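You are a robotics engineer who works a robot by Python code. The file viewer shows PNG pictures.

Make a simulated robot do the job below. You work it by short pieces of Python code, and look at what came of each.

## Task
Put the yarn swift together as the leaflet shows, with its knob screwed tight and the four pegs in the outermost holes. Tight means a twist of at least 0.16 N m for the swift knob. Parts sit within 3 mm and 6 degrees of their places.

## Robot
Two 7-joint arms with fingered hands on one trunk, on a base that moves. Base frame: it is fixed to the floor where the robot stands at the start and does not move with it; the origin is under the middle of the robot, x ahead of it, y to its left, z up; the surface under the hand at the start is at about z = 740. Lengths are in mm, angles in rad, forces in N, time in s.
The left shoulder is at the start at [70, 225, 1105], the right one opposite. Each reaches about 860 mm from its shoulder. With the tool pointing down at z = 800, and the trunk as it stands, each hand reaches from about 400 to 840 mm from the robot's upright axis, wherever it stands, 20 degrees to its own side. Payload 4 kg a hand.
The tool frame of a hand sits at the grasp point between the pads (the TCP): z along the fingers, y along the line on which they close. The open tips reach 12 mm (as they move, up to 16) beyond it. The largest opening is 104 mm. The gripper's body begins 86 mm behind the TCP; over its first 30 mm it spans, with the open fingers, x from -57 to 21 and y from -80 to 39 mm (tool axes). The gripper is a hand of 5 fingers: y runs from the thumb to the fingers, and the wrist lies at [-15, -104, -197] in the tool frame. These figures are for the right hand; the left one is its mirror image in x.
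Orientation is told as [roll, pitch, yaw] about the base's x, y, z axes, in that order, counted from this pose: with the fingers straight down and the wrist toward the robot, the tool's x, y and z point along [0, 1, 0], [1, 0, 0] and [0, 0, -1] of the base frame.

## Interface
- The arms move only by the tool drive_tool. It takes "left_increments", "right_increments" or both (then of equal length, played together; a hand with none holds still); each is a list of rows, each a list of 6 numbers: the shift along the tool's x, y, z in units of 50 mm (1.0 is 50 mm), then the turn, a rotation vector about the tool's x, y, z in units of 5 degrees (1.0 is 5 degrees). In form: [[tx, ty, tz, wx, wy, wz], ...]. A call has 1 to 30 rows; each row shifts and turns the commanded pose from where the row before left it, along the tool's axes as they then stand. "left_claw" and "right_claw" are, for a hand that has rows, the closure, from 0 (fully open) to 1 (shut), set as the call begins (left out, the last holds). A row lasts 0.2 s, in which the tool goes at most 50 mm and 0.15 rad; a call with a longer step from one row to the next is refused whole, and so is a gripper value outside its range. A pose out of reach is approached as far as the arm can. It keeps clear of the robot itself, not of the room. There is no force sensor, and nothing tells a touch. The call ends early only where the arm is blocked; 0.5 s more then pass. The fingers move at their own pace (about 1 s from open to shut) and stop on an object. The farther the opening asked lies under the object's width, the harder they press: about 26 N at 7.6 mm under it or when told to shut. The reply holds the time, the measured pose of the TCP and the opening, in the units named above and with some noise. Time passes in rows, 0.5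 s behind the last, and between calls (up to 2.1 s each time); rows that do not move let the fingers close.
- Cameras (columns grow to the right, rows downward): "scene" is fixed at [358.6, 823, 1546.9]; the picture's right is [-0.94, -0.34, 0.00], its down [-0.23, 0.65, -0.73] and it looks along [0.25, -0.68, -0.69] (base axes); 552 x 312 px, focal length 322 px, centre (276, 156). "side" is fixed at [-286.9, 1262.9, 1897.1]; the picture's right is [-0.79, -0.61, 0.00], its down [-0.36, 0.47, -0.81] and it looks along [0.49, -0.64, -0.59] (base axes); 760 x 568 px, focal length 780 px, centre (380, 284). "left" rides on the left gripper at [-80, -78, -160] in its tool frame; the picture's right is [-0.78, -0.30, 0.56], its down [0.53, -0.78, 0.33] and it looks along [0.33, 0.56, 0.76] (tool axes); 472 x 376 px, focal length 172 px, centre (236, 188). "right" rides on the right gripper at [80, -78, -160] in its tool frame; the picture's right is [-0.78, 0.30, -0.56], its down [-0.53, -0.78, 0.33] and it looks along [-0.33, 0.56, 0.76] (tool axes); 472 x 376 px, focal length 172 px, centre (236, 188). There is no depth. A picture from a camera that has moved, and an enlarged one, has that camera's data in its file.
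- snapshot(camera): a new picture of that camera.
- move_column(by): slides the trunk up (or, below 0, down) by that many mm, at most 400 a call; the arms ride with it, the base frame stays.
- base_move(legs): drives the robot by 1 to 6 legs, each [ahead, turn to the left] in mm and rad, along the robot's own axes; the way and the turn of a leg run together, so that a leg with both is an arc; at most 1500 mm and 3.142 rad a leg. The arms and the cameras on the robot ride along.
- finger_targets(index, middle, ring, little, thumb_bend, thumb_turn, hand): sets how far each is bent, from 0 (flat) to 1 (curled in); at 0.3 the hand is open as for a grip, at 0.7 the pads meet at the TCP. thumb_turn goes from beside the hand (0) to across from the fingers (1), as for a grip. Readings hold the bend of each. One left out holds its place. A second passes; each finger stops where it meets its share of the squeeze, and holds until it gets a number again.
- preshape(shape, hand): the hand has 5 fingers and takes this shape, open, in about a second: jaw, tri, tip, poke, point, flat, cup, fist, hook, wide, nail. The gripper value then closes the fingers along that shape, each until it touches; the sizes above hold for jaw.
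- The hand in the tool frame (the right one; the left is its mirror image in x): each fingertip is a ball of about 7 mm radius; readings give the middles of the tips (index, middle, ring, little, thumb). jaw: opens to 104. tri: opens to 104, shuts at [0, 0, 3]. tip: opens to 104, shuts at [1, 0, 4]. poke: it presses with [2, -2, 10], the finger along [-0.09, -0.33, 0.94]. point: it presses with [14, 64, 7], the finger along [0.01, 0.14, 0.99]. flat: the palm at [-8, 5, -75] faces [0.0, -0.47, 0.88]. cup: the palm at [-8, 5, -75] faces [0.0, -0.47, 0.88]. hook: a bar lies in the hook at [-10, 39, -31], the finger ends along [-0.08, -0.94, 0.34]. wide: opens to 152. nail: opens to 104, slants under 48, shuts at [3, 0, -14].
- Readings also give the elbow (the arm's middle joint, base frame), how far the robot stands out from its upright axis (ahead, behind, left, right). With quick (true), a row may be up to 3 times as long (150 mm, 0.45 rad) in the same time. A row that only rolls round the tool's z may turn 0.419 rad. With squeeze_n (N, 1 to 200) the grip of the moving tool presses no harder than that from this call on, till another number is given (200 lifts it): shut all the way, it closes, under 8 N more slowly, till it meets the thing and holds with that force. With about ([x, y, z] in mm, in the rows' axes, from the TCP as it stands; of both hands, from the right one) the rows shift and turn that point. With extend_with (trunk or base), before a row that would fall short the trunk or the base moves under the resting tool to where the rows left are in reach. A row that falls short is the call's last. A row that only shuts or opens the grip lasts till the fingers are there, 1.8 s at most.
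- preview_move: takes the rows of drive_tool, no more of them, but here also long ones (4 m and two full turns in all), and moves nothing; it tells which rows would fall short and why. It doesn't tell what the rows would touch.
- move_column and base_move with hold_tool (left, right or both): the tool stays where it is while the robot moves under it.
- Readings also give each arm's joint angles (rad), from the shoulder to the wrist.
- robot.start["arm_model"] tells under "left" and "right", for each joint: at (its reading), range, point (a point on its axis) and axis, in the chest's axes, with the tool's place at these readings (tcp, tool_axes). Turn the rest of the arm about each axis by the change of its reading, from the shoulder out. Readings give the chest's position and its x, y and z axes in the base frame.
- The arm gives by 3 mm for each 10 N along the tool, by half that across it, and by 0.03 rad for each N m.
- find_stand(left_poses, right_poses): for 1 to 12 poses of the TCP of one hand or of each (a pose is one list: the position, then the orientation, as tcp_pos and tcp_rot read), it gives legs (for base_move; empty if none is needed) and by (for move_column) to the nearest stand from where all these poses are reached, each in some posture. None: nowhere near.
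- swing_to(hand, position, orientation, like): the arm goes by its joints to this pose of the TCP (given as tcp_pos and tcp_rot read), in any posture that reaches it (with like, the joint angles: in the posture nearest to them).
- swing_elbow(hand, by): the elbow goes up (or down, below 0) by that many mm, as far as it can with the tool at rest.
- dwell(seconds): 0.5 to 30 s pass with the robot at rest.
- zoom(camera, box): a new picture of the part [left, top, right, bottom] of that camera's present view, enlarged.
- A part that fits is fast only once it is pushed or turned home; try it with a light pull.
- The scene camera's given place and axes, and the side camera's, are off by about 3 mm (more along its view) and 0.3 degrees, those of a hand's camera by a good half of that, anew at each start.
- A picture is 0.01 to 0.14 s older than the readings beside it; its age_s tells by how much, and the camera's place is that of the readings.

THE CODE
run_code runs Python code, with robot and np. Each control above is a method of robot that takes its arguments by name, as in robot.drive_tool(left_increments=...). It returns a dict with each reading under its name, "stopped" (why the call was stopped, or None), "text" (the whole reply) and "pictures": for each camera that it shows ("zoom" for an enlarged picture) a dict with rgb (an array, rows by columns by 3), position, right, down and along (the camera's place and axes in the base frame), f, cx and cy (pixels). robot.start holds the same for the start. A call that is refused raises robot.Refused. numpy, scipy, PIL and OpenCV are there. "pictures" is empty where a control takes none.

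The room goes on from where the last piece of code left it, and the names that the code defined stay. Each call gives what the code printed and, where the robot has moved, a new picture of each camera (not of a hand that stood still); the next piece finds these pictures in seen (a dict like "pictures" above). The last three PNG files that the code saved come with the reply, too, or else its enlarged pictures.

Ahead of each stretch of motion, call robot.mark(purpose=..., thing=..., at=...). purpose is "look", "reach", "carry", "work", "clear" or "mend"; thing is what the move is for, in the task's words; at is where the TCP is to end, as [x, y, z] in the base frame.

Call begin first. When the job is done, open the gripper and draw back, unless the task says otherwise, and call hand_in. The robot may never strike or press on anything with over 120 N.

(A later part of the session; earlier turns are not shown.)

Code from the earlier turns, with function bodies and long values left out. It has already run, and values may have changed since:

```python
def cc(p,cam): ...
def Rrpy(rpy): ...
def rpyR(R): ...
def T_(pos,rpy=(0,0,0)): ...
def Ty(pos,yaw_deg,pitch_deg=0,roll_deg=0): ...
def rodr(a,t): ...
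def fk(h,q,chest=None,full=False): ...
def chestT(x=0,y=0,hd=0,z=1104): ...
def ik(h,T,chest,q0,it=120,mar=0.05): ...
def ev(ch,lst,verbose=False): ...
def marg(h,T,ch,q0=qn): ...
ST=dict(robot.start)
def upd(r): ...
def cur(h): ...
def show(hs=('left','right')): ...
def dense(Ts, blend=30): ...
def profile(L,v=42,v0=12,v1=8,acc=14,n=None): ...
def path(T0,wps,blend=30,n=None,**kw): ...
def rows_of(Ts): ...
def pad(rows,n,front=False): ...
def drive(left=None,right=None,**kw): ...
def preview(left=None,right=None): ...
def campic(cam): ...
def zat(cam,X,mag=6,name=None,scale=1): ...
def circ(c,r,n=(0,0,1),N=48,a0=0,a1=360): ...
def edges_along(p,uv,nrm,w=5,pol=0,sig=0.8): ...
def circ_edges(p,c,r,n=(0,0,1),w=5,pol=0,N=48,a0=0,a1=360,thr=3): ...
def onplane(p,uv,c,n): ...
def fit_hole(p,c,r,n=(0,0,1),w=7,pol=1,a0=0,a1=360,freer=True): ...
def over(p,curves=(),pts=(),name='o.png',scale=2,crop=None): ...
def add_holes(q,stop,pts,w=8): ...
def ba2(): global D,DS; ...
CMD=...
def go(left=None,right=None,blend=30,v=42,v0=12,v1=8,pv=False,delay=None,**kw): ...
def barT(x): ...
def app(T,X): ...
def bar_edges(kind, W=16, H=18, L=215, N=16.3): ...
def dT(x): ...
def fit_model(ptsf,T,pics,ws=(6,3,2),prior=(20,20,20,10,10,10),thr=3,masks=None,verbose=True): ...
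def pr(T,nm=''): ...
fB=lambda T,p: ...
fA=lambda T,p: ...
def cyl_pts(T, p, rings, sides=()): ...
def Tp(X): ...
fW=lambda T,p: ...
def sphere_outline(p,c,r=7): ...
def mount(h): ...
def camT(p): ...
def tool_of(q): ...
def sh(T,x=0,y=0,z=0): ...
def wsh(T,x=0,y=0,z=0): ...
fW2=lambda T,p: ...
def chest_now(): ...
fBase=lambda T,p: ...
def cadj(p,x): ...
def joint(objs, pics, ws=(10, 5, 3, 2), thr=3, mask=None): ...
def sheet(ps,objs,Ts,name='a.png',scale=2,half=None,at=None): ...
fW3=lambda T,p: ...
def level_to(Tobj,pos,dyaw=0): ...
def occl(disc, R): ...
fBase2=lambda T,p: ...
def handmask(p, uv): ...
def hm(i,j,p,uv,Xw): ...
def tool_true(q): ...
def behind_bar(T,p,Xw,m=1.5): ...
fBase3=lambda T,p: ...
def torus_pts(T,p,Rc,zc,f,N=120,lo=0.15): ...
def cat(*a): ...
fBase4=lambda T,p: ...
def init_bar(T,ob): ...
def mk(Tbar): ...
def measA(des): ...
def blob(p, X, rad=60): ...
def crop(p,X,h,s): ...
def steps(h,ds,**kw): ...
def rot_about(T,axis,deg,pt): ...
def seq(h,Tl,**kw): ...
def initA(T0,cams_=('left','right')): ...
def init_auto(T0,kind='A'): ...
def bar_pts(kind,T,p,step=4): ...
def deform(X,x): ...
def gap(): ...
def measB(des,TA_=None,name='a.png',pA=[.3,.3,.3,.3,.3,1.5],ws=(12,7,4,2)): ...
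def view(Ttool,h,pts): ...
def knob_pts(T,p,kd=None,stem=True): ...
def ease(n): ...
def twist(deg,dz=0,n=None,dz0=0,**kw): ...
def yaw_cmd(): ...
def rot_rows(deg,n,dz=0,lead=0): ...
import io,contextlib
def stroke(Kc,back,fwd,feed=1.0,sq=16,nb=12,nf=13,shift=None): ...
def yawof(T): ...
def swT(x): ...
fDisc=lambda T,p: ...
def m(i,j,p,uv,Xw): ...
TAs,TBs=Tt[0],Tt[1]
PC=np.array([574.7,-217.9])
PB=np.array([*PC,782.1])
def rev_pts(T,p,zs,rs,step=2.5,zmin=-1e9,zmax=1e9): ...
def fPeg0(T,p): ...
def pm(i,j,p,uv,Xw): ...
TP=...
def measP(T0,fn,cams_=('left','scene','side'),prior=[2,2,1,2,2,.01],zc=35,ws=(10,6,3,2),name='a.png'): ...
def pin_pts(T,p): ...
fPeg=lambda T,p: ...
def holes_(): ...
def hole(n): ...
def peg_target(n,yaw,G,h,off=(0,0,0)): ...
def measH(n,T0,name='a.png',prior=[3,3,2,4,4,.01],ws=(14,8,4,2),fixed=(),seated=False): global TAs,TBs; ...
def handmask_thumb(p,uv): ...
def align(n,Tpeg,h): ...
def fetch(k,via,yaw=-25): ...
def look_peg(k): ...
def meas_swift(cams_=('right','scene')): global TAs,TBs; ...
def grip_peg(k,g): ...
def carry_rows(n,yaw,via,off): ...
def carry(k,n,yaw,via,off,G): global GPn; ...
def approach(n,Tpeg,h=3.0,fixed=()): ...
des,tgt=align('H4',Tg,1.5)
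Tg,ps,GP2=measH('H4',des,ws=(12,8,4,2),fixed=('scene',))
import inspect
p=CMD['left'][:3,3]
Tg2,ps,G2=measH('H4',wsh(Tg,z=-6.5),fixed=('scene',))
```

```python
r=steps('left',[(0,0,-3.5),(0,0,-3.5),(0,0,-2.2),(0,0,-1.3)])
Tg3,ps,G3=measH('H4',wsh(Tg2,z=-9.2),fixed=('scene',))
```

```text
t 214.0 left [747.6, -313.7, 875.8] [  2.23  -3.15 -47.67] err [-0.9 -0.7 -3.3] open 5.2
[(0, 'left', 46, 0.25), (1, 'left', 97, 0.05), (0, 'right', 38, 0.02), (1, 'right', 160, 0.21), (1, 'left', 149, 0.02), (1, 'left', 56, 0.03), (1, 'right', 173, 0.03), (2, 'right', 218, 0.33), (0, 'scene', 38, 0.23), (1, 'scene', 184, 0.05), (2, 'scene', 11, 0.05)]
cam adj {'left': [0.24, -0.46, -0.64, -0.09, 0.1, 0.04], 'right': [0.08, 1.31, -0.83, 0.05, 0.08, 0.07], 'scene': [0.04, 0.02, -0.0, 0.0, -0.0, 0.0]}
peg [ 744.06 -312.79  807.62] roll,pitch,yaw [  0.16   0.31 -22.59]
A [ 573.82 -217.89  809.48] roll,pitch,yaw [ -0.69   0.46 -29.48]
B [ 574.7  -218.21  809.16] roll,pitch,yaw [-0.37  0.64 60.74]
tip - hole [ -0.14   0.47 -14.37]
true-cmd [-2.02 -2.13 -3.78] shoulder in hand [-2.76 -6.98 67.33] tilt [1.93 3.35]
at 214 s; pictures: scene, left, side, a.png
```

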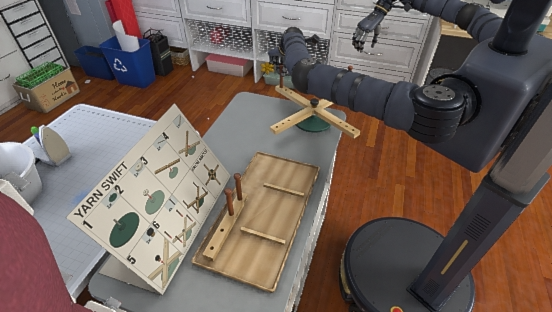

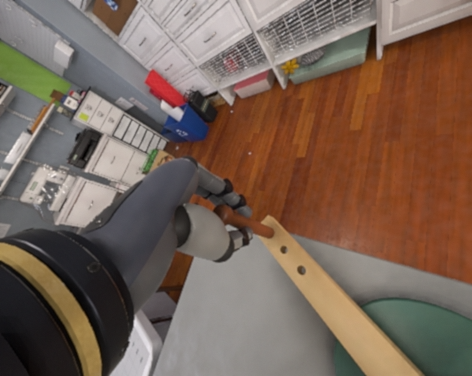

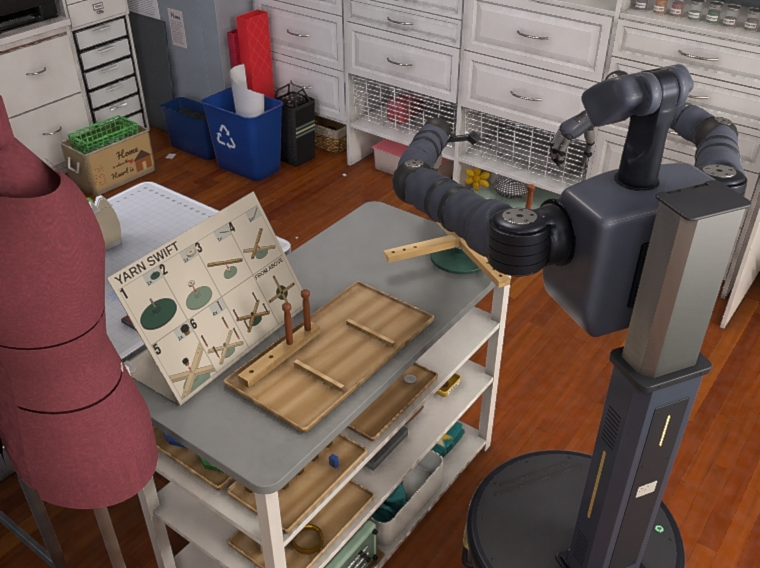

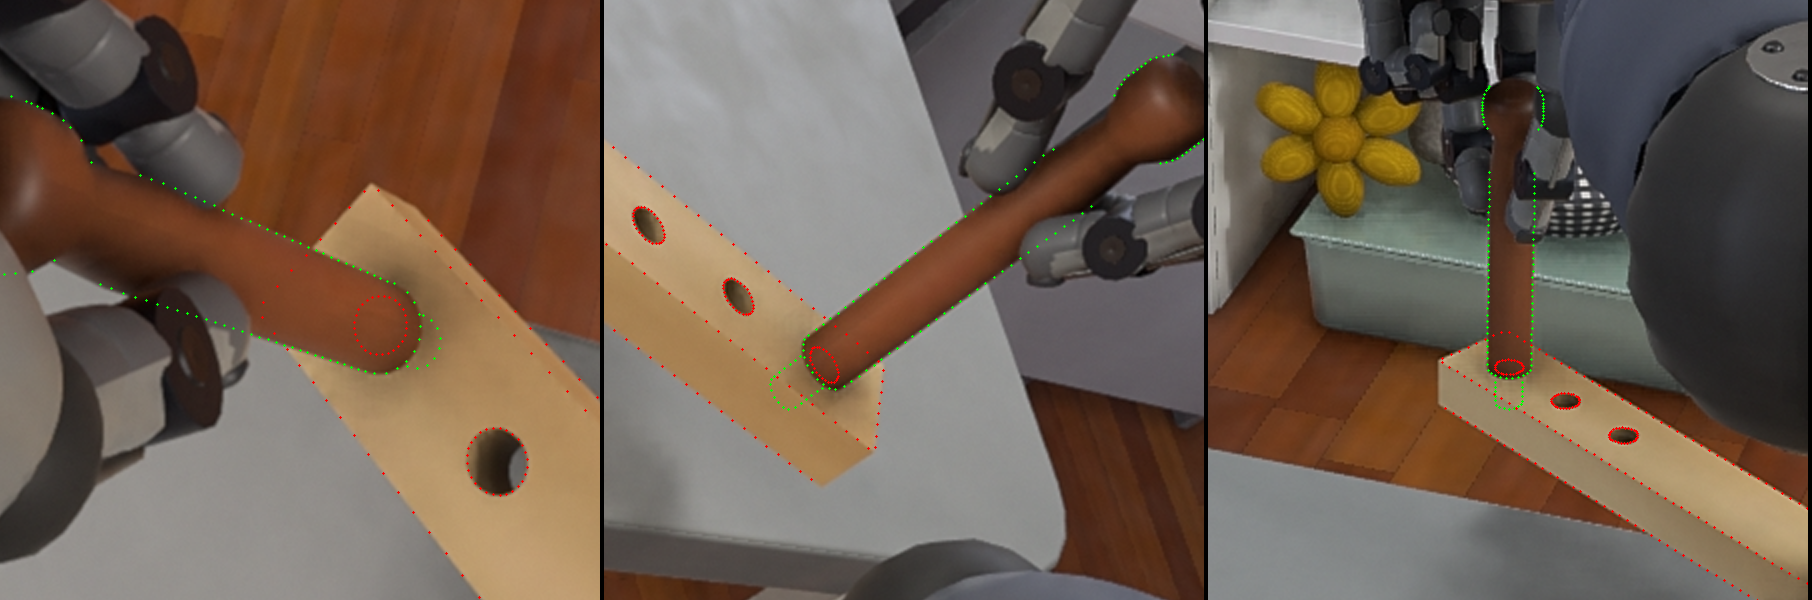

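```python
p=CMD['left'][:3,3]
robot.mark(purpose='work',thing='press peg 2 home',at=[float(p[0]),float(p[1]),float(p[2]-1.3)])
r=steps('left',[(0,0,-1.3)])
Tg4,ps,G4=measH('H4',wsh(Tg3,z=-0.7),fixed=('scene',))
```

```text
t 214.5 left [748.5, -312.9, 876.4] [  2.18  -3.09 -47.61] err [-0.   0.1 -1.4] open 5.2
[(0, 'left', 51, 0.22), (1, 'left', 98, 0.02), (0, 'right', 40, 0.02), (1, 'right', 161, 0.03), (1, 'left', 150, 0.01), (1, 'left', 56, 0.01), (1, 'right', 173, 0.04), (2, 'right', 219, 0.34), (0, 'scene', 46, 0.01), (1, 'scene', 184, 0.04), (2, 'scene', 13, 0.26)]
cam adj {'left': [-0.63, -0.59, -0.62, -0.09, 0.09, -0.03], 'right': [-0.06, 1.39, -0.62, 0.05, 0.11, 0.04], 'scene': [0.06, 0.02, 0.0, 0.0, -0.0, 0.0]}
peg [ 744.07 -312.3   807.15] roll,pitch,yaw [  0.09   0.2  -22.59]
A [ 573.73 -217.98  809.55] roll,pitch,yaw [ -0.78   0.48 -29.44]
B [ 574.68 -218.19  809.16] roll,pitch,yaw [-0.31  0.68 60.87]
tip - hole [ -0.32   0.53 -14.71]
true-cmd [-2.12 -1.5  -2.63] shoulder in hand [-2.87 -6.83 67.65] tilt [2.08 3.25]
at 215 s; pictures: scene, side, a.png
```

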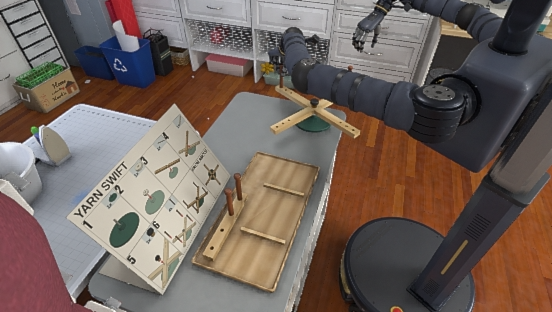

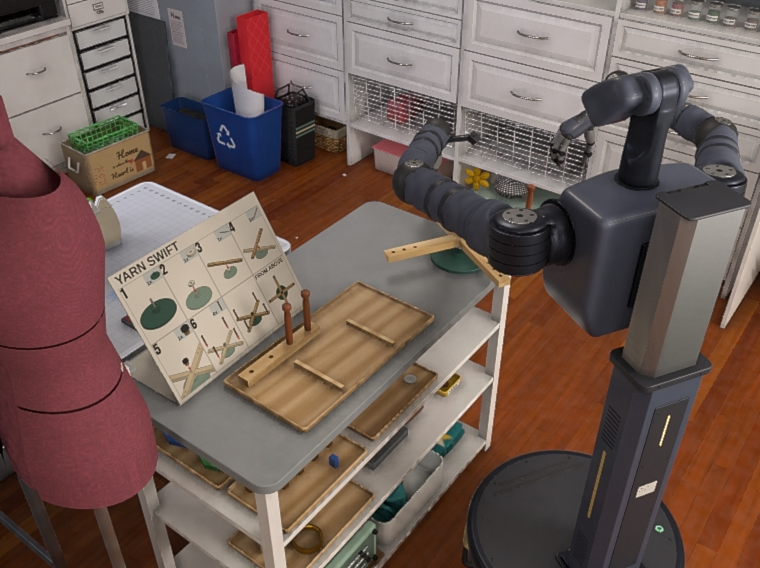

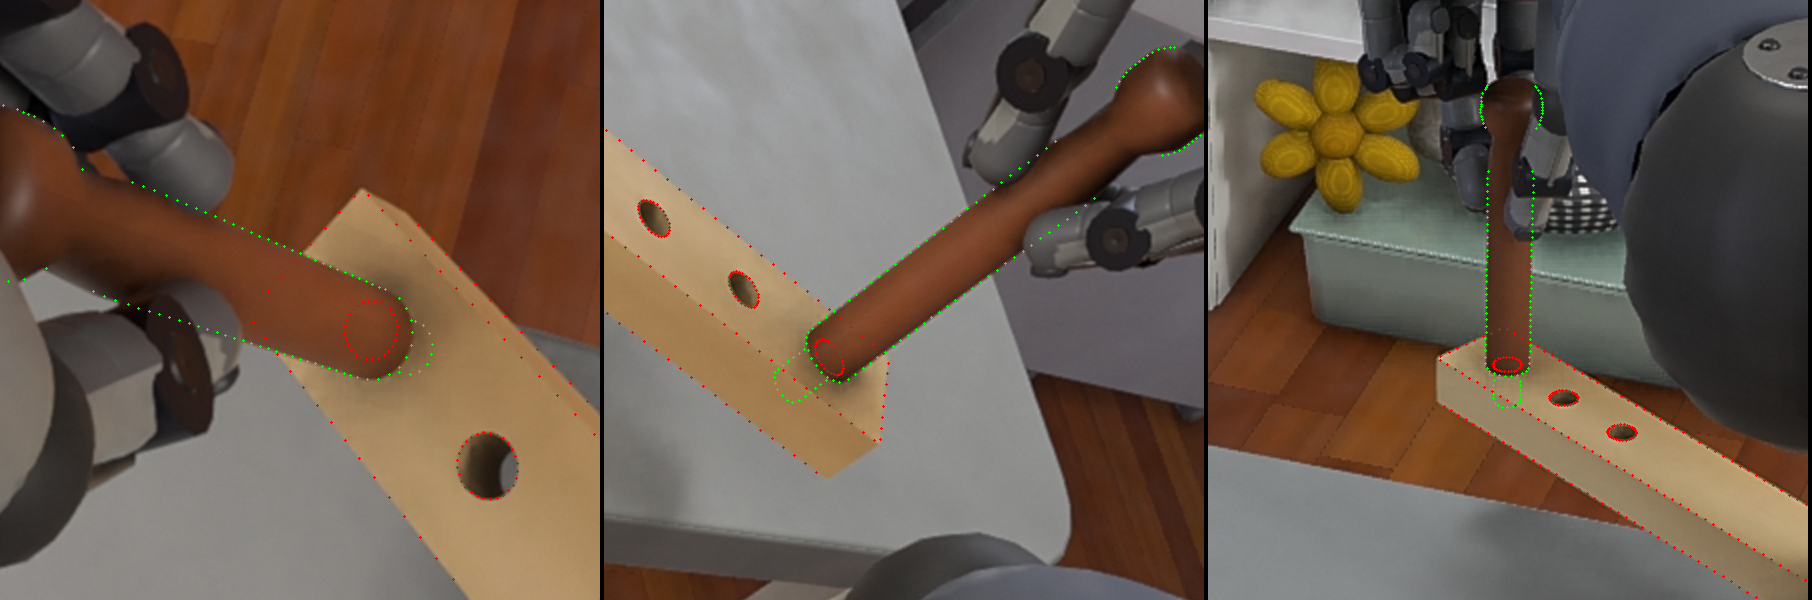

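```python
print([ (k,np.round(TP[k][:3,3],1)) for k in range(4)])
print([ (n,np.round(hole(n),1)) for n in ('H1','H2','H3','H4')])
```

```text
[(0, array([673.6, 450.8, 768.7])), (1, array([673.4, 391.1, 768.8])), (2, array([673.3, 331.4, 768.7])), (3, array([673.2, 271.7, 768.7]))]
[('H1', array([669.2, -48.8, 811.2])), ('H2', array([ 405. , -123.6,  811.5])), ('H3', array([ 478.2, -387.2,  807.9])), ('H4', array([ 744.4, -312.8,  806.9]))]
at 215 s; pictures: none, as the robot has not moved
```

```python
for yaw in (-45,-60,-70,-80,-90,-100):
    W=[CMD['left'],wsh(CMD['left'],z=115),Ty([640,60,985],-35),Ty([677,333,950],-25),Ty([677,333,833],-25),Ty([677,333,900],-25),Ty([560,200,930],(-25+yaw)/2),Ty([408,-123,930],yaw),Ty([408,-123,876],yaw),Ty([408,-123,990],yaw)]
    pv=robot.preview_move(left_increments=rows_of(W))
    print(yaw,pv['text'][:600]);print()
```

```text
-45 left hand would fall short: row 7, 8, 9 (row 7: joint 4 at its end (1 is at the shoulder); short by 308.0 mm and 0.157 rad; another posture of the arm reaches the last pose; with extend_with the robot looks for a place from which the rows are in reach)
left fingertips at the last pose, as now bent (base frame): [[405.0, -136.0, 985.0], [418.0, -123.0, 985.0], [421.0, -104.0, 1054.0], [429.0, -95.0, 1059.0], [397.0, -115.0, 986.0]]

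-60 left hand would fall short: row 7, 8, 9 (row 7: joint 4 at its end (1 is at the shoulder); short by 280.0 mm and 0.227 rad; another posture of the arm reaches the last pose; with extend_with the robot looks for a place from which the rows are in reach)
left fingertips at the last pose, as now bent (base frame): [[402.0, -135.0, 985.0], [418.0, -126.0, 985.0], [426.0, -109.0, 1054.0], [436.0, -102.0, 1059.0], [399.0, -112.0, 986.0]]

-70 left hand would fall short: row 7, 8, 9 (row 7: joint 4 at its end (1 is at the shoulder); short by 257.0 mm and 0.279 rad; another posture of the arm reaches the last pose; with extend_with the robot looks for a place from which the rows are in reach)
left fingertips at the last pose, as now bent (base frame): [[400.0, -134.0, 985.0], [417.0, -128.0, 985.0], [429.0, -112.0, 1054.0], [439.0, -107.0, 1059.0], [402.0, -111.0, 986.0]]

-80 left hand would fall short: row 7, 8, 9 (row 7: joint 4 at its end (1 is at the shoulder); short by 231.0 mm and 0.297 rad; another posture of the arm reaches the last pose; with extend_with the robot looks for a place from which the rows are in reach)
left fingertips at the last pose, as now bent (base frame): [[399.0, -133.0, 985.0], [417.0, -130.0, 985.0], [430.0, -116.0, 1054.0], [442.0, -113.0, 1059.0], [404.0, -111.0, 986.0]]

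-90 left hand would fall short: row 7 (row 7: joint 4 at its end (1 is at the shoulder); short by 178.0 mm and 0.279 rad; another posture of the arm reaches the last pose; with extend_with the robot looks for a place from which the rows are in reach)
left fingertips at the last pose, as now bent (base frame): [[398.0, -131.0, 985.0], [416.0, -131.0, 985.0], [431.0, -121.0, 1054.0], [443.0, -120.0, 1059.0], [406.0, -110.0, 986.0]]

-100 every row is in reach
left fingertips at the last pose, as now bent (base frame): [[396.0, -130.0, 985.0], [414.0, -133.0, 985.0], [432.0, -125.0, 1054.0], [444.0, -126.0, 1059.0], [409.0, -111.0, 986.0]]
at 215 s; pictures: scene, side
```

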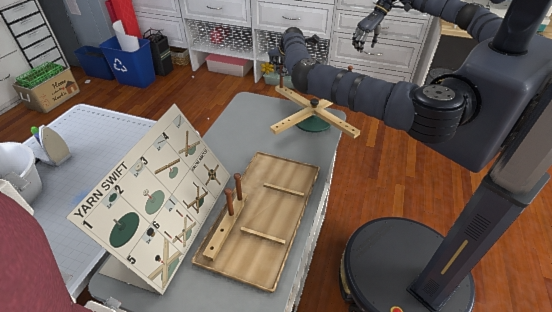

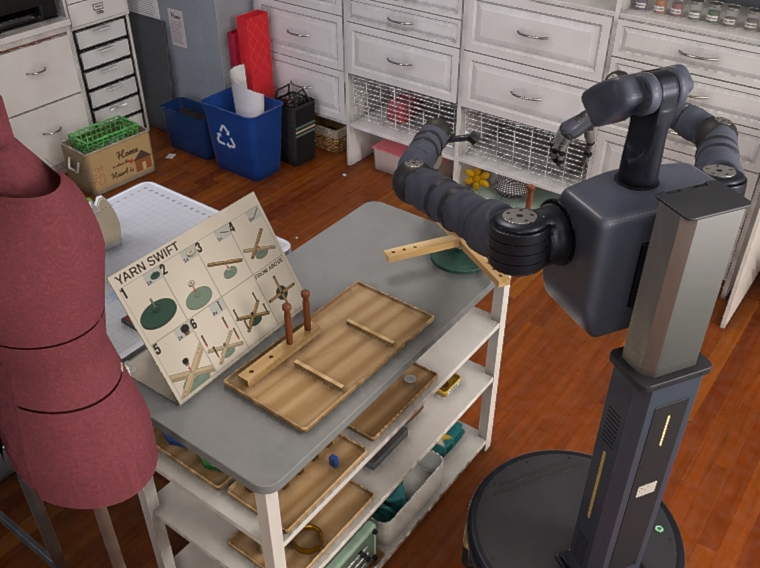

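```python
for yaw in (-100,-108,-116,-125,-135):
  for dx,dy in ((0,0),(-15,15)):
    W=[CMD['left'],wsh(CMD['left'],z=115),Ty([640,60,985],-35),Ty([677,333,950],-25),Ty([677,333,833],-25),Ty([647,338,958],-25),Ty([600,150,955],-25+(yaw+25)*0.4),Ty([520,-30,945],-25+(yaw+25)*0.8),Ty([405+dx,-123+dy,935],yaw),Ty([405+dx,-123+dy,876],yaw),Ty([405+dx,-123+dy,990],yaw),Ty([560,0,985],-25+(yaw+25)*0.6),Ty([677,272,950],-25)]
    pv=robot.preview_move(left_increments=rows_of(W))
    print(yaw,dx,pv['text'].split('\n')[0][:300])
```

```text
-100 0 every row is in reach
-100 -15 every row is in reach
-108 0 every row is in reach
-108 -15 every row is in reach
-116 0 every row is in reach
-116 -15 every row is in reach
-125 0 every row is in reach
-125 -15 every row is in reach
-135 0 every row is in reach
-135 -15 every row is in reach
at 215 s; pictures: scene, side
```

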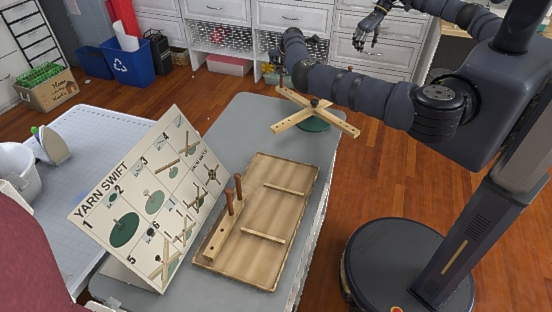

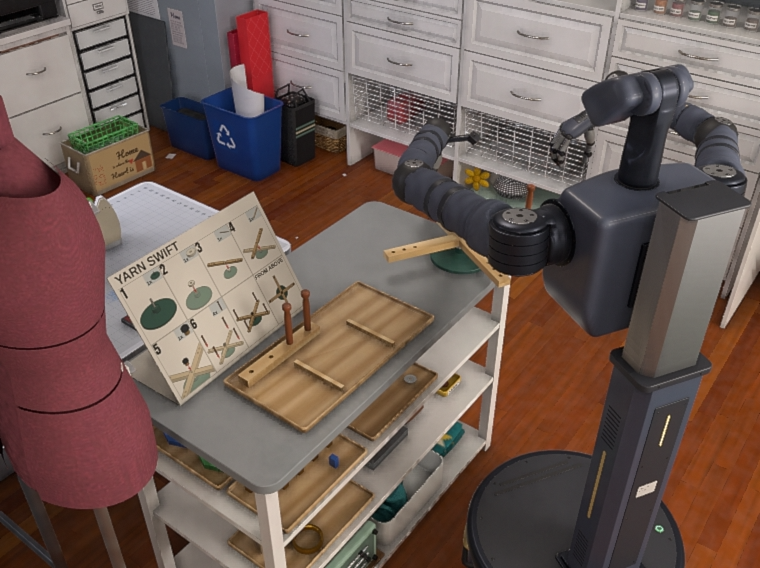

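```python
ok=fetch(2,via=[Ty([680,60,985],-33)],yaw=-25)
if ok: g=look_peg(2)
```

```text
t 220.9 left [676.3, 332.5, 900.6] [  0.11   0.06 -24.92] err [-3.6  1.  -0.4] open 45.4 q [ 1.68  1.98 -1.72  1.85  1.53 -0.89 -0.03]
[(0, 'left', 98, 0.25)]
cam adj {'left': [-0.88, -0.74, -0.13, 0.07, 0.14, -0.01]}
true-cmd [-5.35 -1.44 -0.52] shaft in tool [ 0.41 -0.99 69.8 ]
at 221 s; pictures: scene, left, side, a.png
```

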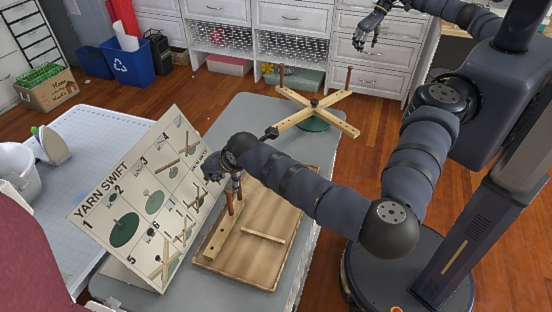

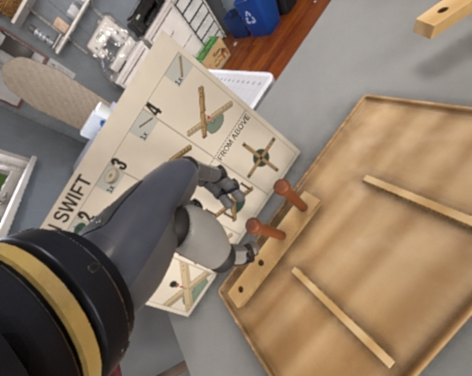

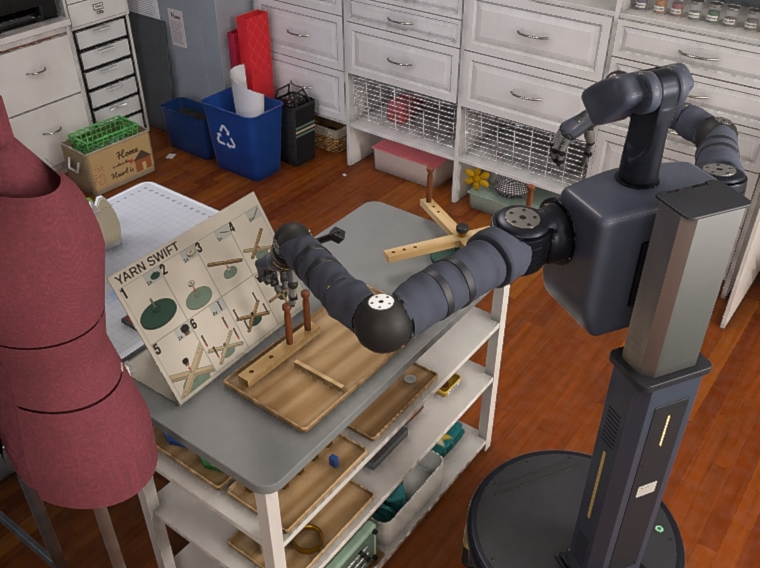

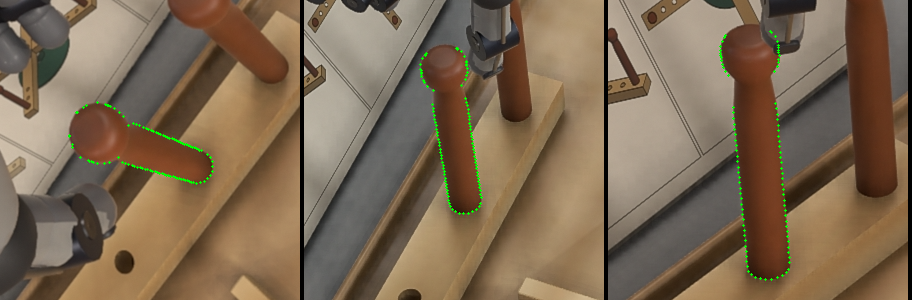

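```python
Tg,pp,G=grip_peg(2,g)
```

```text
t 222.4 left [676.8, 330.2, 835.9] [  0.17   0.06 -24.92] err [-4.2 -0.3  1.5] open 45.4 q [ 1.61  1.94 -1.87  1.81  1.5  -0.67 -0.02]
[[-8.0, 5.6, 4.6], [8.2, 11.5, 4.3], [25.7, -7.2, -62.8], [35.2, -6.2, -68.2], [0.2, -12.3, 1.8]] 6.7
[(0, 'left', 43, 0.22), (0, 'scene', 50, 0.03), (0, 'side', 48, 0.14)]
cam adj {'left': [-0.71, -0.68, -0.49, -0.06, 0.06, -0.01], 'scene': [0.01, 0.01, -0.0, 0.0, -0.0, 0.0], 'side': [-0.0, 0.01, -0.01, 0.0, 0.0, 0.0]}
peg [673.3  330.84 769.12] roll,pitch,yaw [ 1.06 -0.42  0.01]
true-cmd [-5.48 -1.35  0.73] shoulder in hand [ 0.42 -2.71 66.01] tilt [0.99 0.78]
at 225 s; pictures: scene, left, side, a.png
```

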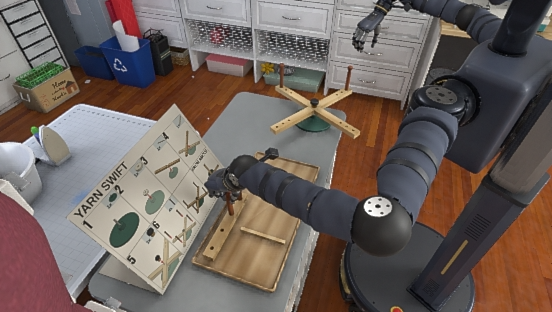

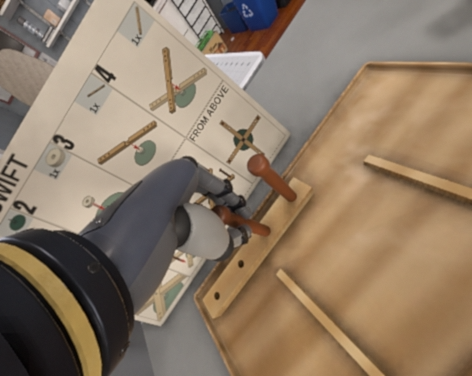

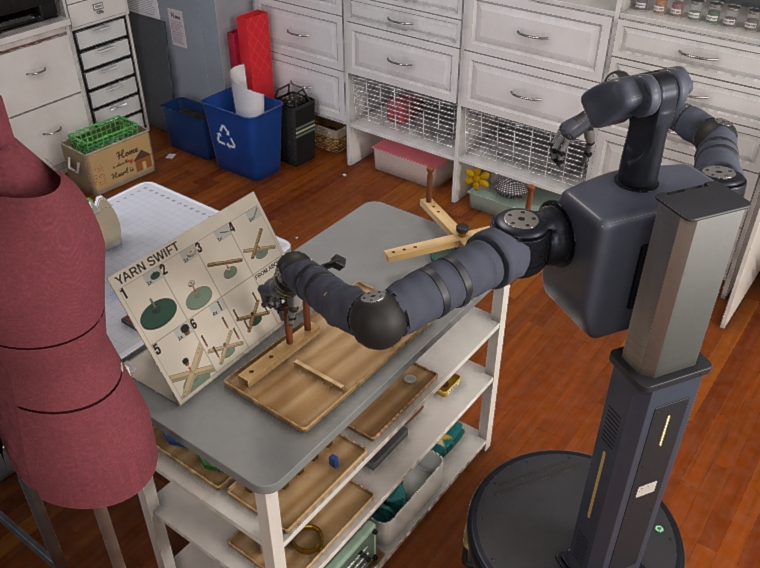

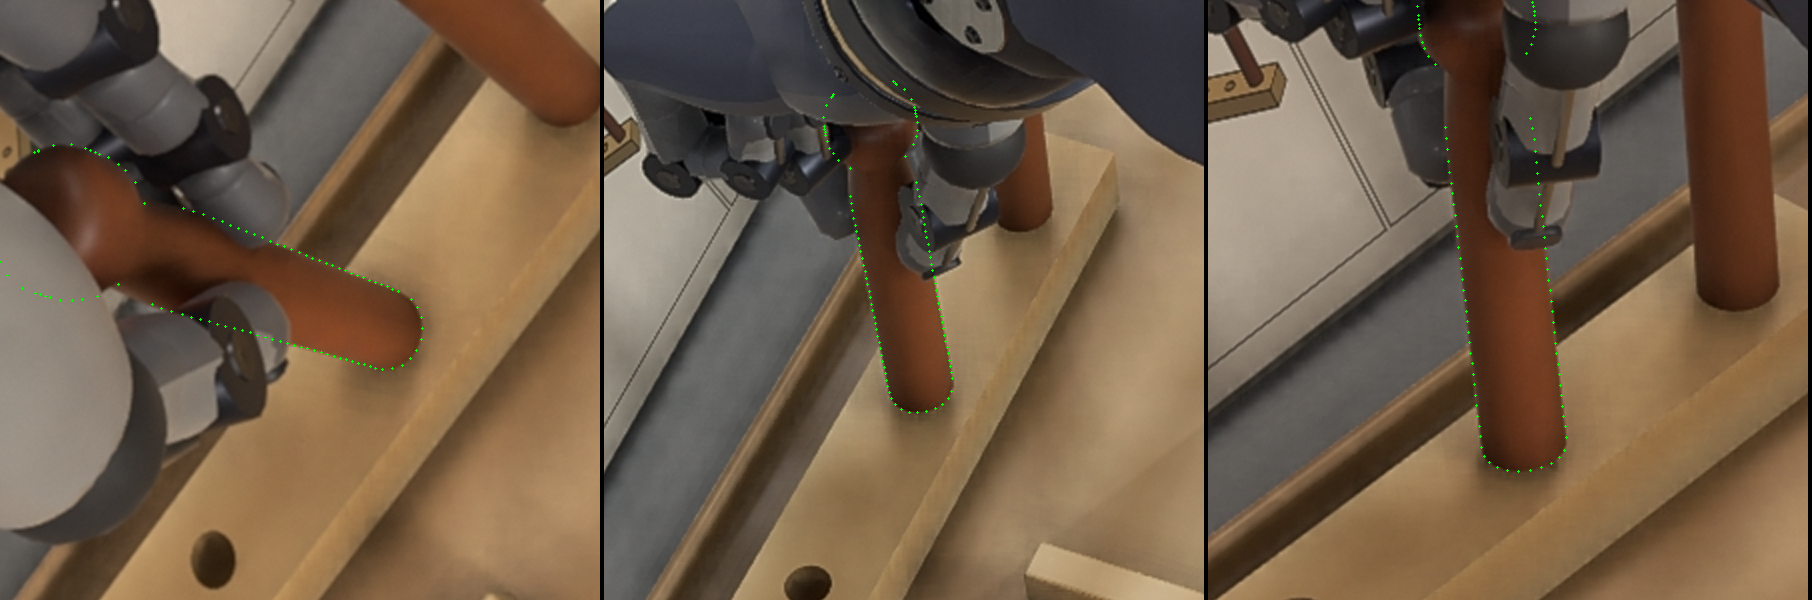

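```python
meas_swift()
print([ (n,np.round(hole(n),1)) for n in ('H1','H2','H3','H4')])
```

```text
A [ 574.26 -218.03  809.32] roll,pitch,yaw [  0.1    0.54 -29.08]
B [ 574.39 -218.03  809.21] roll,pitch,yaw [-0.53  0.32 60.87]
[('H1', array([668.7, -48.2, 811.1])), ('H2', array([ 404.7, -123.5,  810.3])), ('H3', array([ 479.8, -387.8,  807.5])), ('H4', array([ 744.1, -312.6,  808.1]))]
at 225 s; pictures: 729_zoom.png, 730_zoom.png, 731_zoom.png
```

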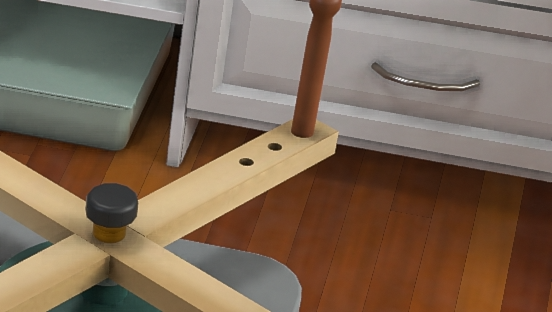

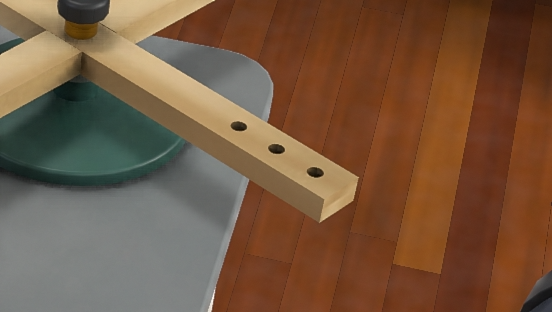

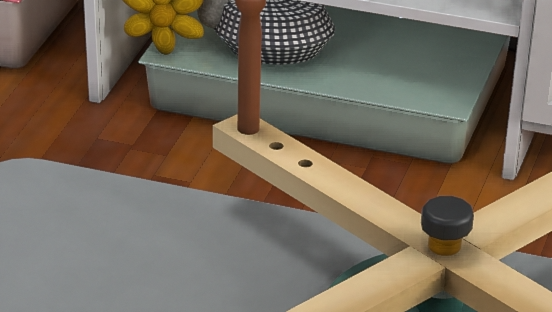

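```python
res=carry(2,'H2',-105,[Ty([585,170,955],-55),Ty([500,-40,945],-92)],(-2,-1,-1),G)
if res: Tg,ps,G=res
```

```text
t 229.6 left [402.5, -124.8, 904.1] [   1.09   -0.52 -104.51] err [-2.2 -1.  -3. ] open 3.6
[ 1.55  0.89 -1.65  2.35  1.34 -0.87  0.23]
[(0, 'left', 66, 0.14), (1, 'left', 62, 0.18), (0, 'right', 51, 0.2), (1, 'right', 148, 0.07), (1, 'left', 68, 0.23), (2, 'left', 31, 0.16), (1, 'left', 10, 4.04), (2, 'left', 45, 0.15), (1, 'right', 170, 0.05), (2, 'right', 221, 0.19)]
cam adj {'left': [-0.55, -0.7, -0.2, 0.1, 0.09, 0.08], 'right': [-0.61, 1.86, -0.26, -0.0, 0.06, 0.05]}
peg [ 404.61 -125.71  837.74] roll,pitch,yaw [  0.98   1.92 -79.75]
A [ 574.27 -218.06  809.36] roll,pitch,yaw [  0.29   0.59 -29.07]
B [ 574.41 -218.05  809.25] roll,pitch,yaw [-0.56  0.44 60.82]
tip - hole [ 0.29 -2.04 12.02]
true-cmd [-4.53 -3.88 -2.09] shoulder in hand [ 2.58 -3.57 67.33] tilt [-0.28  2.15]
at 230 s; pictures: scene, left, side, a.png
```

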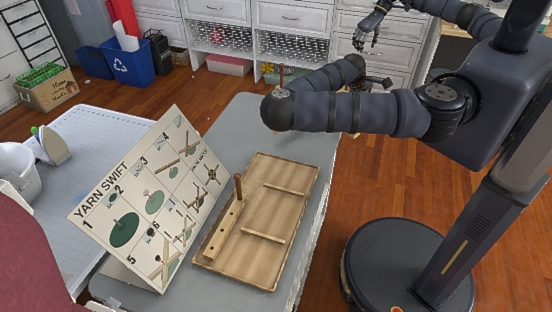

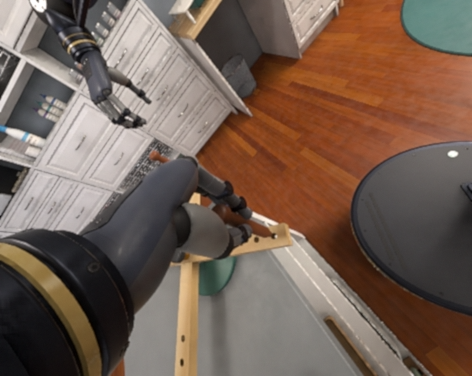

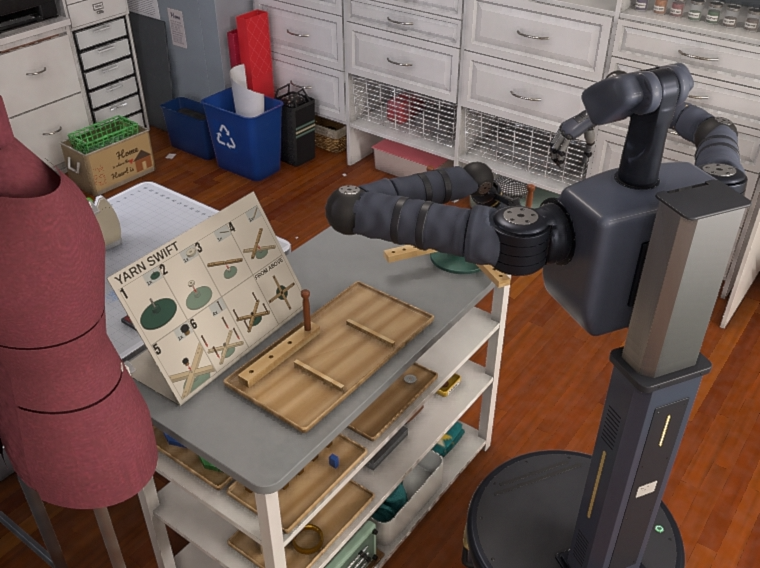

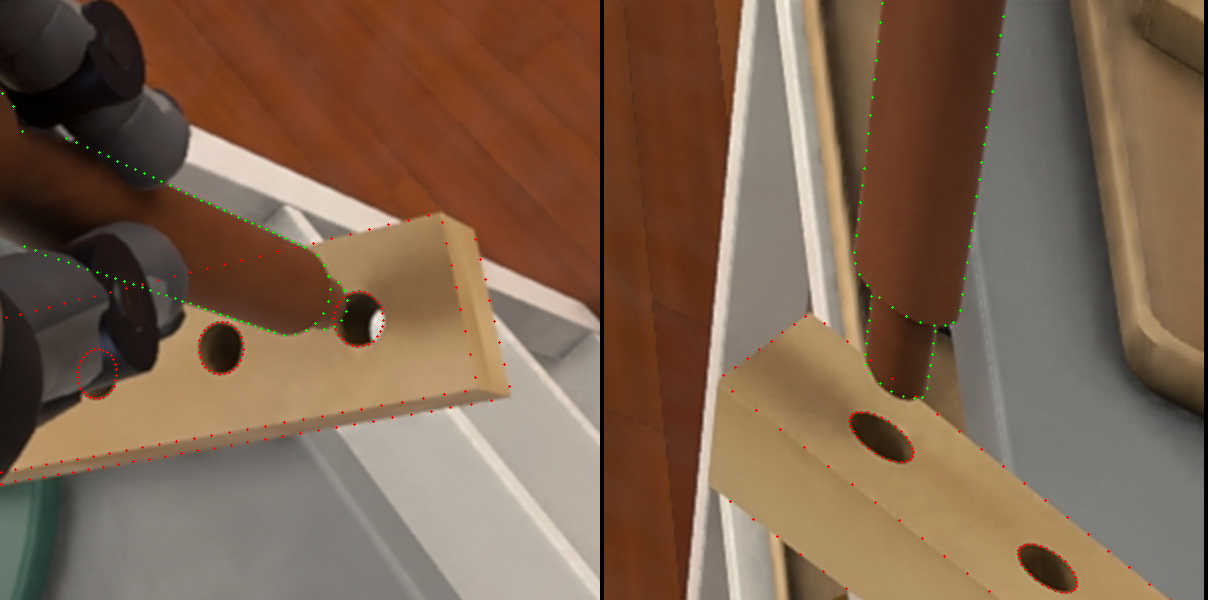

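```python
Tg,ps,G=approach('H2',Tg,h=2.0)
```

```text
t 230.5 left [406.2, -119.9, 896.9] [  -0.23   -2.06 -104.74] err [-0.7 -0.1 -0.1] open 3.6 q [ 1.52  0.92 -1.66  2.34  1.36 -0.82  0.17]
[(0, 'left', 39, 0.44), (1, 'left', 41, 0.22), (0, 'right', 56, 0.24), (1, 'right', 131, 0.01), (1, 'left', 46, 0.24), (2, 'left', 23, 0.18), (1, 'left', 5, 0.22), (2, 'left', 40, 0.12), (1, 'right', 172, 0.01), (2, 'right', 241, 0.24)]
cam adj {'left': [-0.93, -1.74, -0.24, -0.05, 0.04, -0.05], 'right': [-0.38, 1.74, -0.4, 0.02, 0.09, 0.05]}
peg [ 406.13 -123.57  828.53] roll,pitch,yaw [  3.39   1.13 -79.77]
A [ 574.23 -218.09  809.43] roll,pitch,yaw [  0.09   0.57 -29.08]
B [ 574.48 -218.01  809.19] roll,pitch,yaw [-0.59  0.45 60.79]
tip - hole [1.36 0.54 2.84]
true-cmd [-3.27 -4.51 -1.34] shoulder in hand [ 2.47 -3.93 67.05] tilt [0.19 5.7 ]
at 230 s; pictures: scene, left, side, a.png
```

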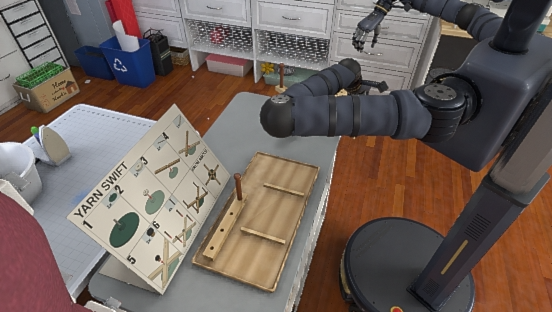

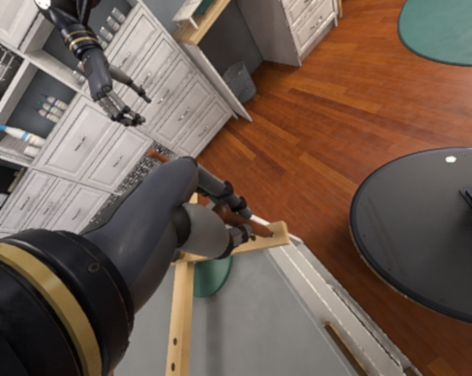

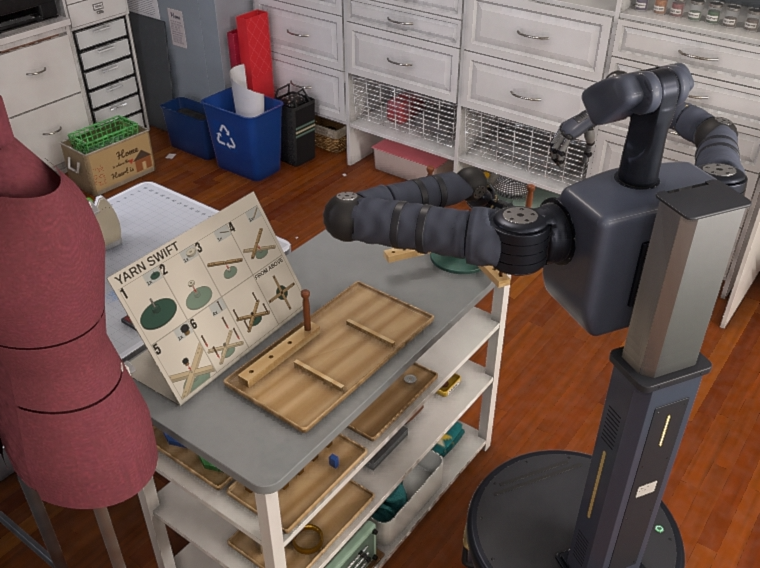

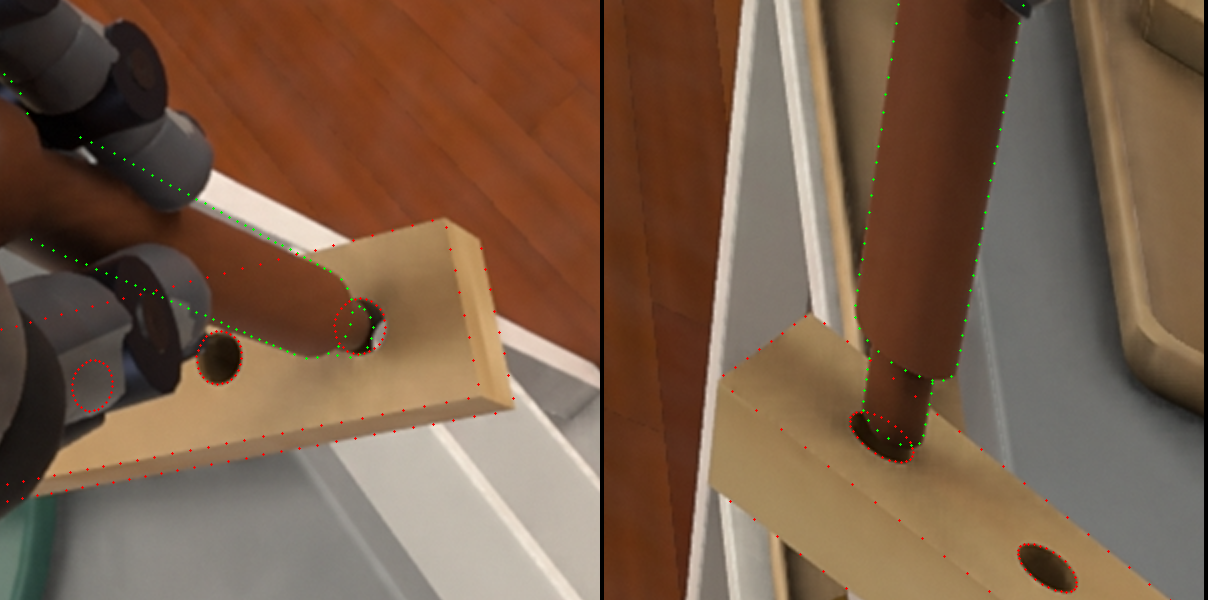

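```python
T0=level_to(Tg,Tg[:3,3]+[0,0.3,0])
Tg,ps,G=measH('H2',T0,ws=(5,3,2,2),fixed=('side',))
```

```text
[(0, 'left', 34, 0.38), (1, 'left', 33, 0.22), (0, 'right', 61, 0.25), (1, 'right', 135, 0.01), (1, 'left', 40, 0.22), (2, 'left', 26, 0.24), (1, 'left', 6, 0.75), (2, 'left', 44, 0.02), (1, 'right', 173, 0.01), (2, 'right', 209, 0.3), (0, 'side', 28, 0.44), (1, 'side', 108, 0.02), (2, 'side', 33, 0.42)]
cam adj {'left': [-0.55, -0.22, -1.72, 0.08, -0.25, 0.11], 'right': [0.81, 1.51, 0.22, -0.13, 0.06, 0.2], 'side': [0.02, -0.01, 0.0, 0.0, -0.0, 0.0]}
peg [ 406.35 -123.9   827.46] roll,pitch,yaw [ -1.4   -0.62 -79.74]
A [ 573.86 -217.93  809.8 ] roll,pitch,yaw [ -0.3    0.24 -29.27]
B [ 574.8  -218.2   808.96] roll,pitch,yaw [-0.53  0.28 60.85]
tip - hole [ 1.15 -0.73  2.55]
true-cmd [-1.81 -2.47 -2.76] shoulder in hand [ 1.59 -1.07 66.8 ] tilt [-0.02  0.43]
at 230 s; pictures: a.png
```

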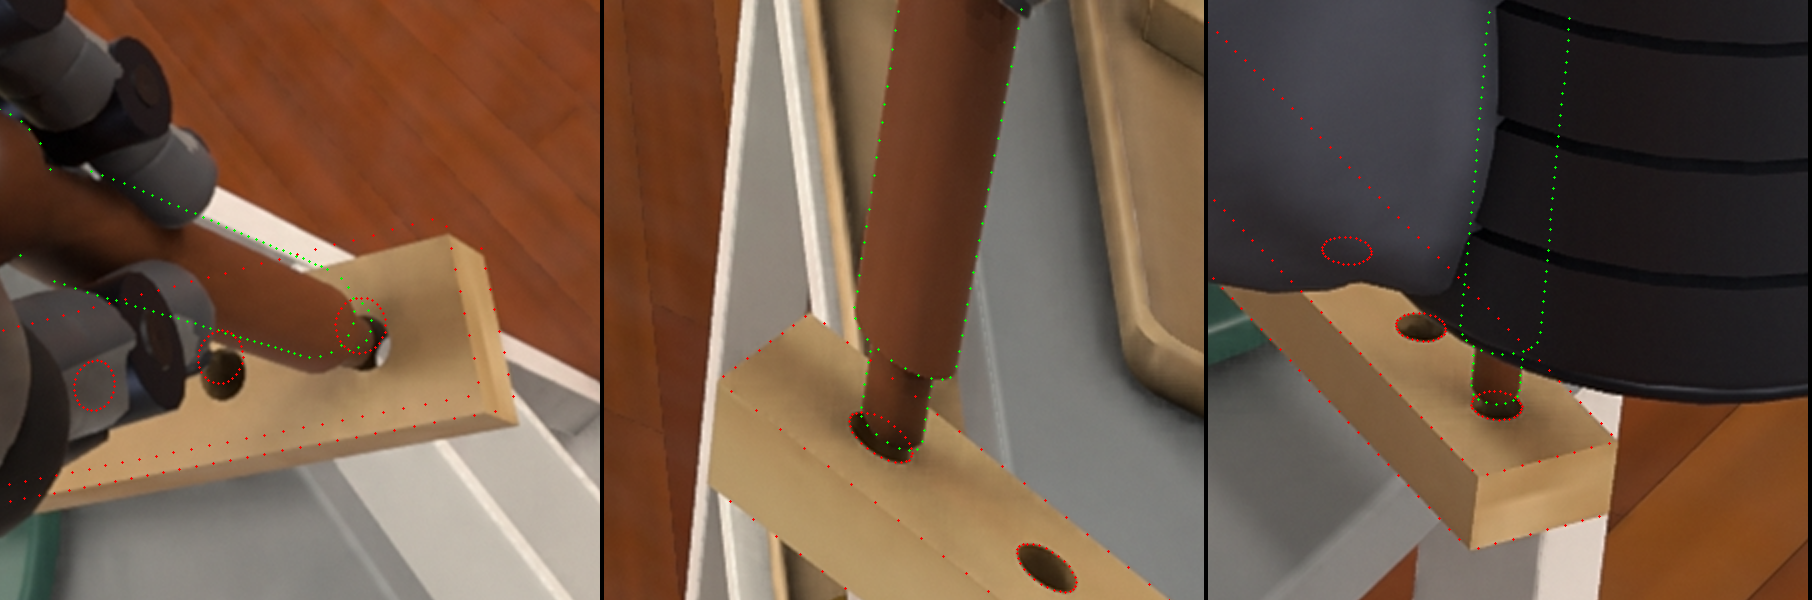

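```python
def measH2(n,T0,name='a.png',prior=[3,3,2,4,4,.01],ws=(6,4,3,2),fixed=(),zmax={}):
    global TAs,TBs
    i,y=holes_()[n];Tb=(TAs,TBs)[i];H=hole(n);sg=np.sign(y)
    pics=[zat('left',H+[0,0,35],4),zat('right',H+[0,0,30],6),zat('left',app(Tb,[0,sg*150,0])[0],3),zat('left',PB+[0,0,27],3),zat('right',PB+[0,0,27],5)]+[zat(c_,H+[0,0,30],6) for c_ in fixed]
    def hid(p,Xw,T,z0=-15,z1=108,r=11):
        Ti=np.linalg.inv(T);o=app(Ti,p['position'])[0];X=app(Ti,Xw);d=X-o
        t=np.clip(-(d[:,:2]@o[:2])/np.maximum((d[:,:2]**2).sum(1),1e-9),0,1);Q=o+d*t[:,None]
        zc=np.clip(Q[:,2],z0,z1);t=np.clip((zc-o[2])/d[:,2],0,1);Q=o+d*t[:,None]
        return np.hypot(Q[:,0],Q[:,1])<np.where(Q[:,2]<-1,6.0,9.5)
    def mb(k,j,p,uv,Xw):
        ok=hm(k,j,p,uv,Xw)&~hid(p,Xw,T0)&(np.linalg.norm(Xw[:,:2]-PC,axis=1)>45)
        if p['cam'] in zmax: ok&=np.linalg.norm(Xw[:,:2]-H[:2],axis=1)<45
        return ok
    def m(k,j,p,uv,Xw):
        if k==0:
            zl=app(np.linalg.inv(T0),Xw)[:,2]
            ok=(zl<48)|((zl>92)&(p['cam']=='left')&handmask_thumb(p,uv))
            if p['cam'] in zmax: ok&=Xw[:,2]<H[2]+zmax[p['cam']]
            ok&=Xw[:,2]>H[2]+0.3
            return ok&(j in(0,1) or j>4)
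        return mb(k,j,p,uv,Xw)
    T1,T2=(TAs,TBs) if i==0 else (TBs,TAs)
    bars=lambda T1,T2:[((fA,fB)[i],T1,[.3,.3,.4,1,1,3]),((fB,fA)[i],T2,[.3,.3,.4,1,1,3])]
    T1=barT([574.4,-218.1,809.3,0,0,yawof(T1)]);T2=barT([574.4,-218.1,809.3,0,0,yawof(T2)])
    with contextlib.redirect_stdout(io.StringIO()): (T1,T2),ps=joint(bars(T1,T2),pics,ws=(18,12,7,3),mask=mb)
    objs=[(fPeg,T0,prior)]+bars(T1,T2)
    Ts,ps=joint(objs,ps,ws=ws,mask=m)
    if i==0:TAs,TBs=Ts[1],Ts[2]
    else:TBs,TAs=Ts[1],Ts[2]
    pr(Ts[0],'peg');pr(TAs,'A');pr(TBs,'B');print('tip - hole',app(Ts[0],[0,0,-15])[0]-hole(n))
    TLt=tool_true(ps[0]);G=np.linalg.inv(TLt)@Ts[0];print('true-cmd',TLt[:3,3]-CMD['left'][:3,3],'shoulder in hand',G[:3,3],'tilt',np.degrees([G[0,2],G[1,2]]))
    sheet(ps[:2]+ps[5:],objs[:2],Ts[:2],half=150,at=H+[0,0,25],scale=2,name=name);return Ts[0],ps,G
T0=level_to(Tg,np.array([406.2,-123.7,828]))
for _ in range(2):
    Tg,ps,G=measH2('H2',T0,fixed=('side',),zmax={'side':11})
```

```text
[(0, 'left', 58, 0.12), (1, 'left', 51, 0.23), (0, 'right', 61, 0.22), (1, 'right', 135, 0.01), (1, 'left', 55, 0.23), (2, 'left', 23, 0.07), (1, 'left', 4, 0.13), (2, 'left', 40, 0.18), (1, 'right', 173, 0.01), (2, 'right', 239, 0.24), (0, 'side', 14, 0.24), (1, 'side', 93, 0.02)]
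cam adj {'left': [0.01, -0.27, 0.35, 0.04, 0.02, -0.06], 'right': [-0.32, 0.41, -0.07, -0.06, -0.09, 0.02], 'side': [-0.04, -0.01, -0.01, 0.0, 0.0, -0.0]}
peg [ 406.1  -124.09  828.09] roll,pitch,yaw [ -0.05   0.14 -79.73]
A [ 574.3  -218.08  809.36] roll,pitch,yaw [ -0.08   0.53 -29.08]
B [ 574.58 -218.06  809.16] roll,pitch,yaw [-0.53  0.33 60.83]
tip - hole [ 1.22 -0.73  2.82]
true-cmd [-3.4  -4.73 -1.59] shoulder in hand [ 2.6  -3.6  67.25] tilt [-0.33  2.12]
[(0, 'left', 59, 0.05), (1, 'left', 51, 0.22), (0, 'right', 60, 0.21), (1, 'right', 134, 0.01), (1, 'left', 54, 0.22), (2, 'left', 23, 0.22), (1, 'left', 4, 0.13), (2, 'left', 40, 0.2), (1, 'right', 173, 0.01), (2, 'right', 236, 0.24), (0, 'side', 14, 0.2), (1, 'side', 94, 0.01)]
cam adj {'left': [0.1, -0.25, 0.42, 0.04, 0.04, -0.06], 'right': [-0.32, 0.37, -0.12, -0.05, -0.09, 0.02], 'side': [-0.04, -0.01, -0.01, 0.0, 0.0, -0.0]}
peg [ 406.08 -124.1   828.13] roll,pitch,yaw [ -0.07   0.12 -79.73]
A [ 574.31 -218.09  809.37] roll,pitch,yaw [ -0.     0.53 -29.07]
B [ 574.57 -218.05  809.15] roll,pitch,yaw [-0.54  0.33 60.84]
tip - hole [ 1.22 -0.73  2.86]
true-cmd [-3.39 -4.71 -1.54] shoulder in hand [ 2.59 -3.58 67.26] tilt [-0.33  2.1 ]
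at 230 s; pictures: a.png
```

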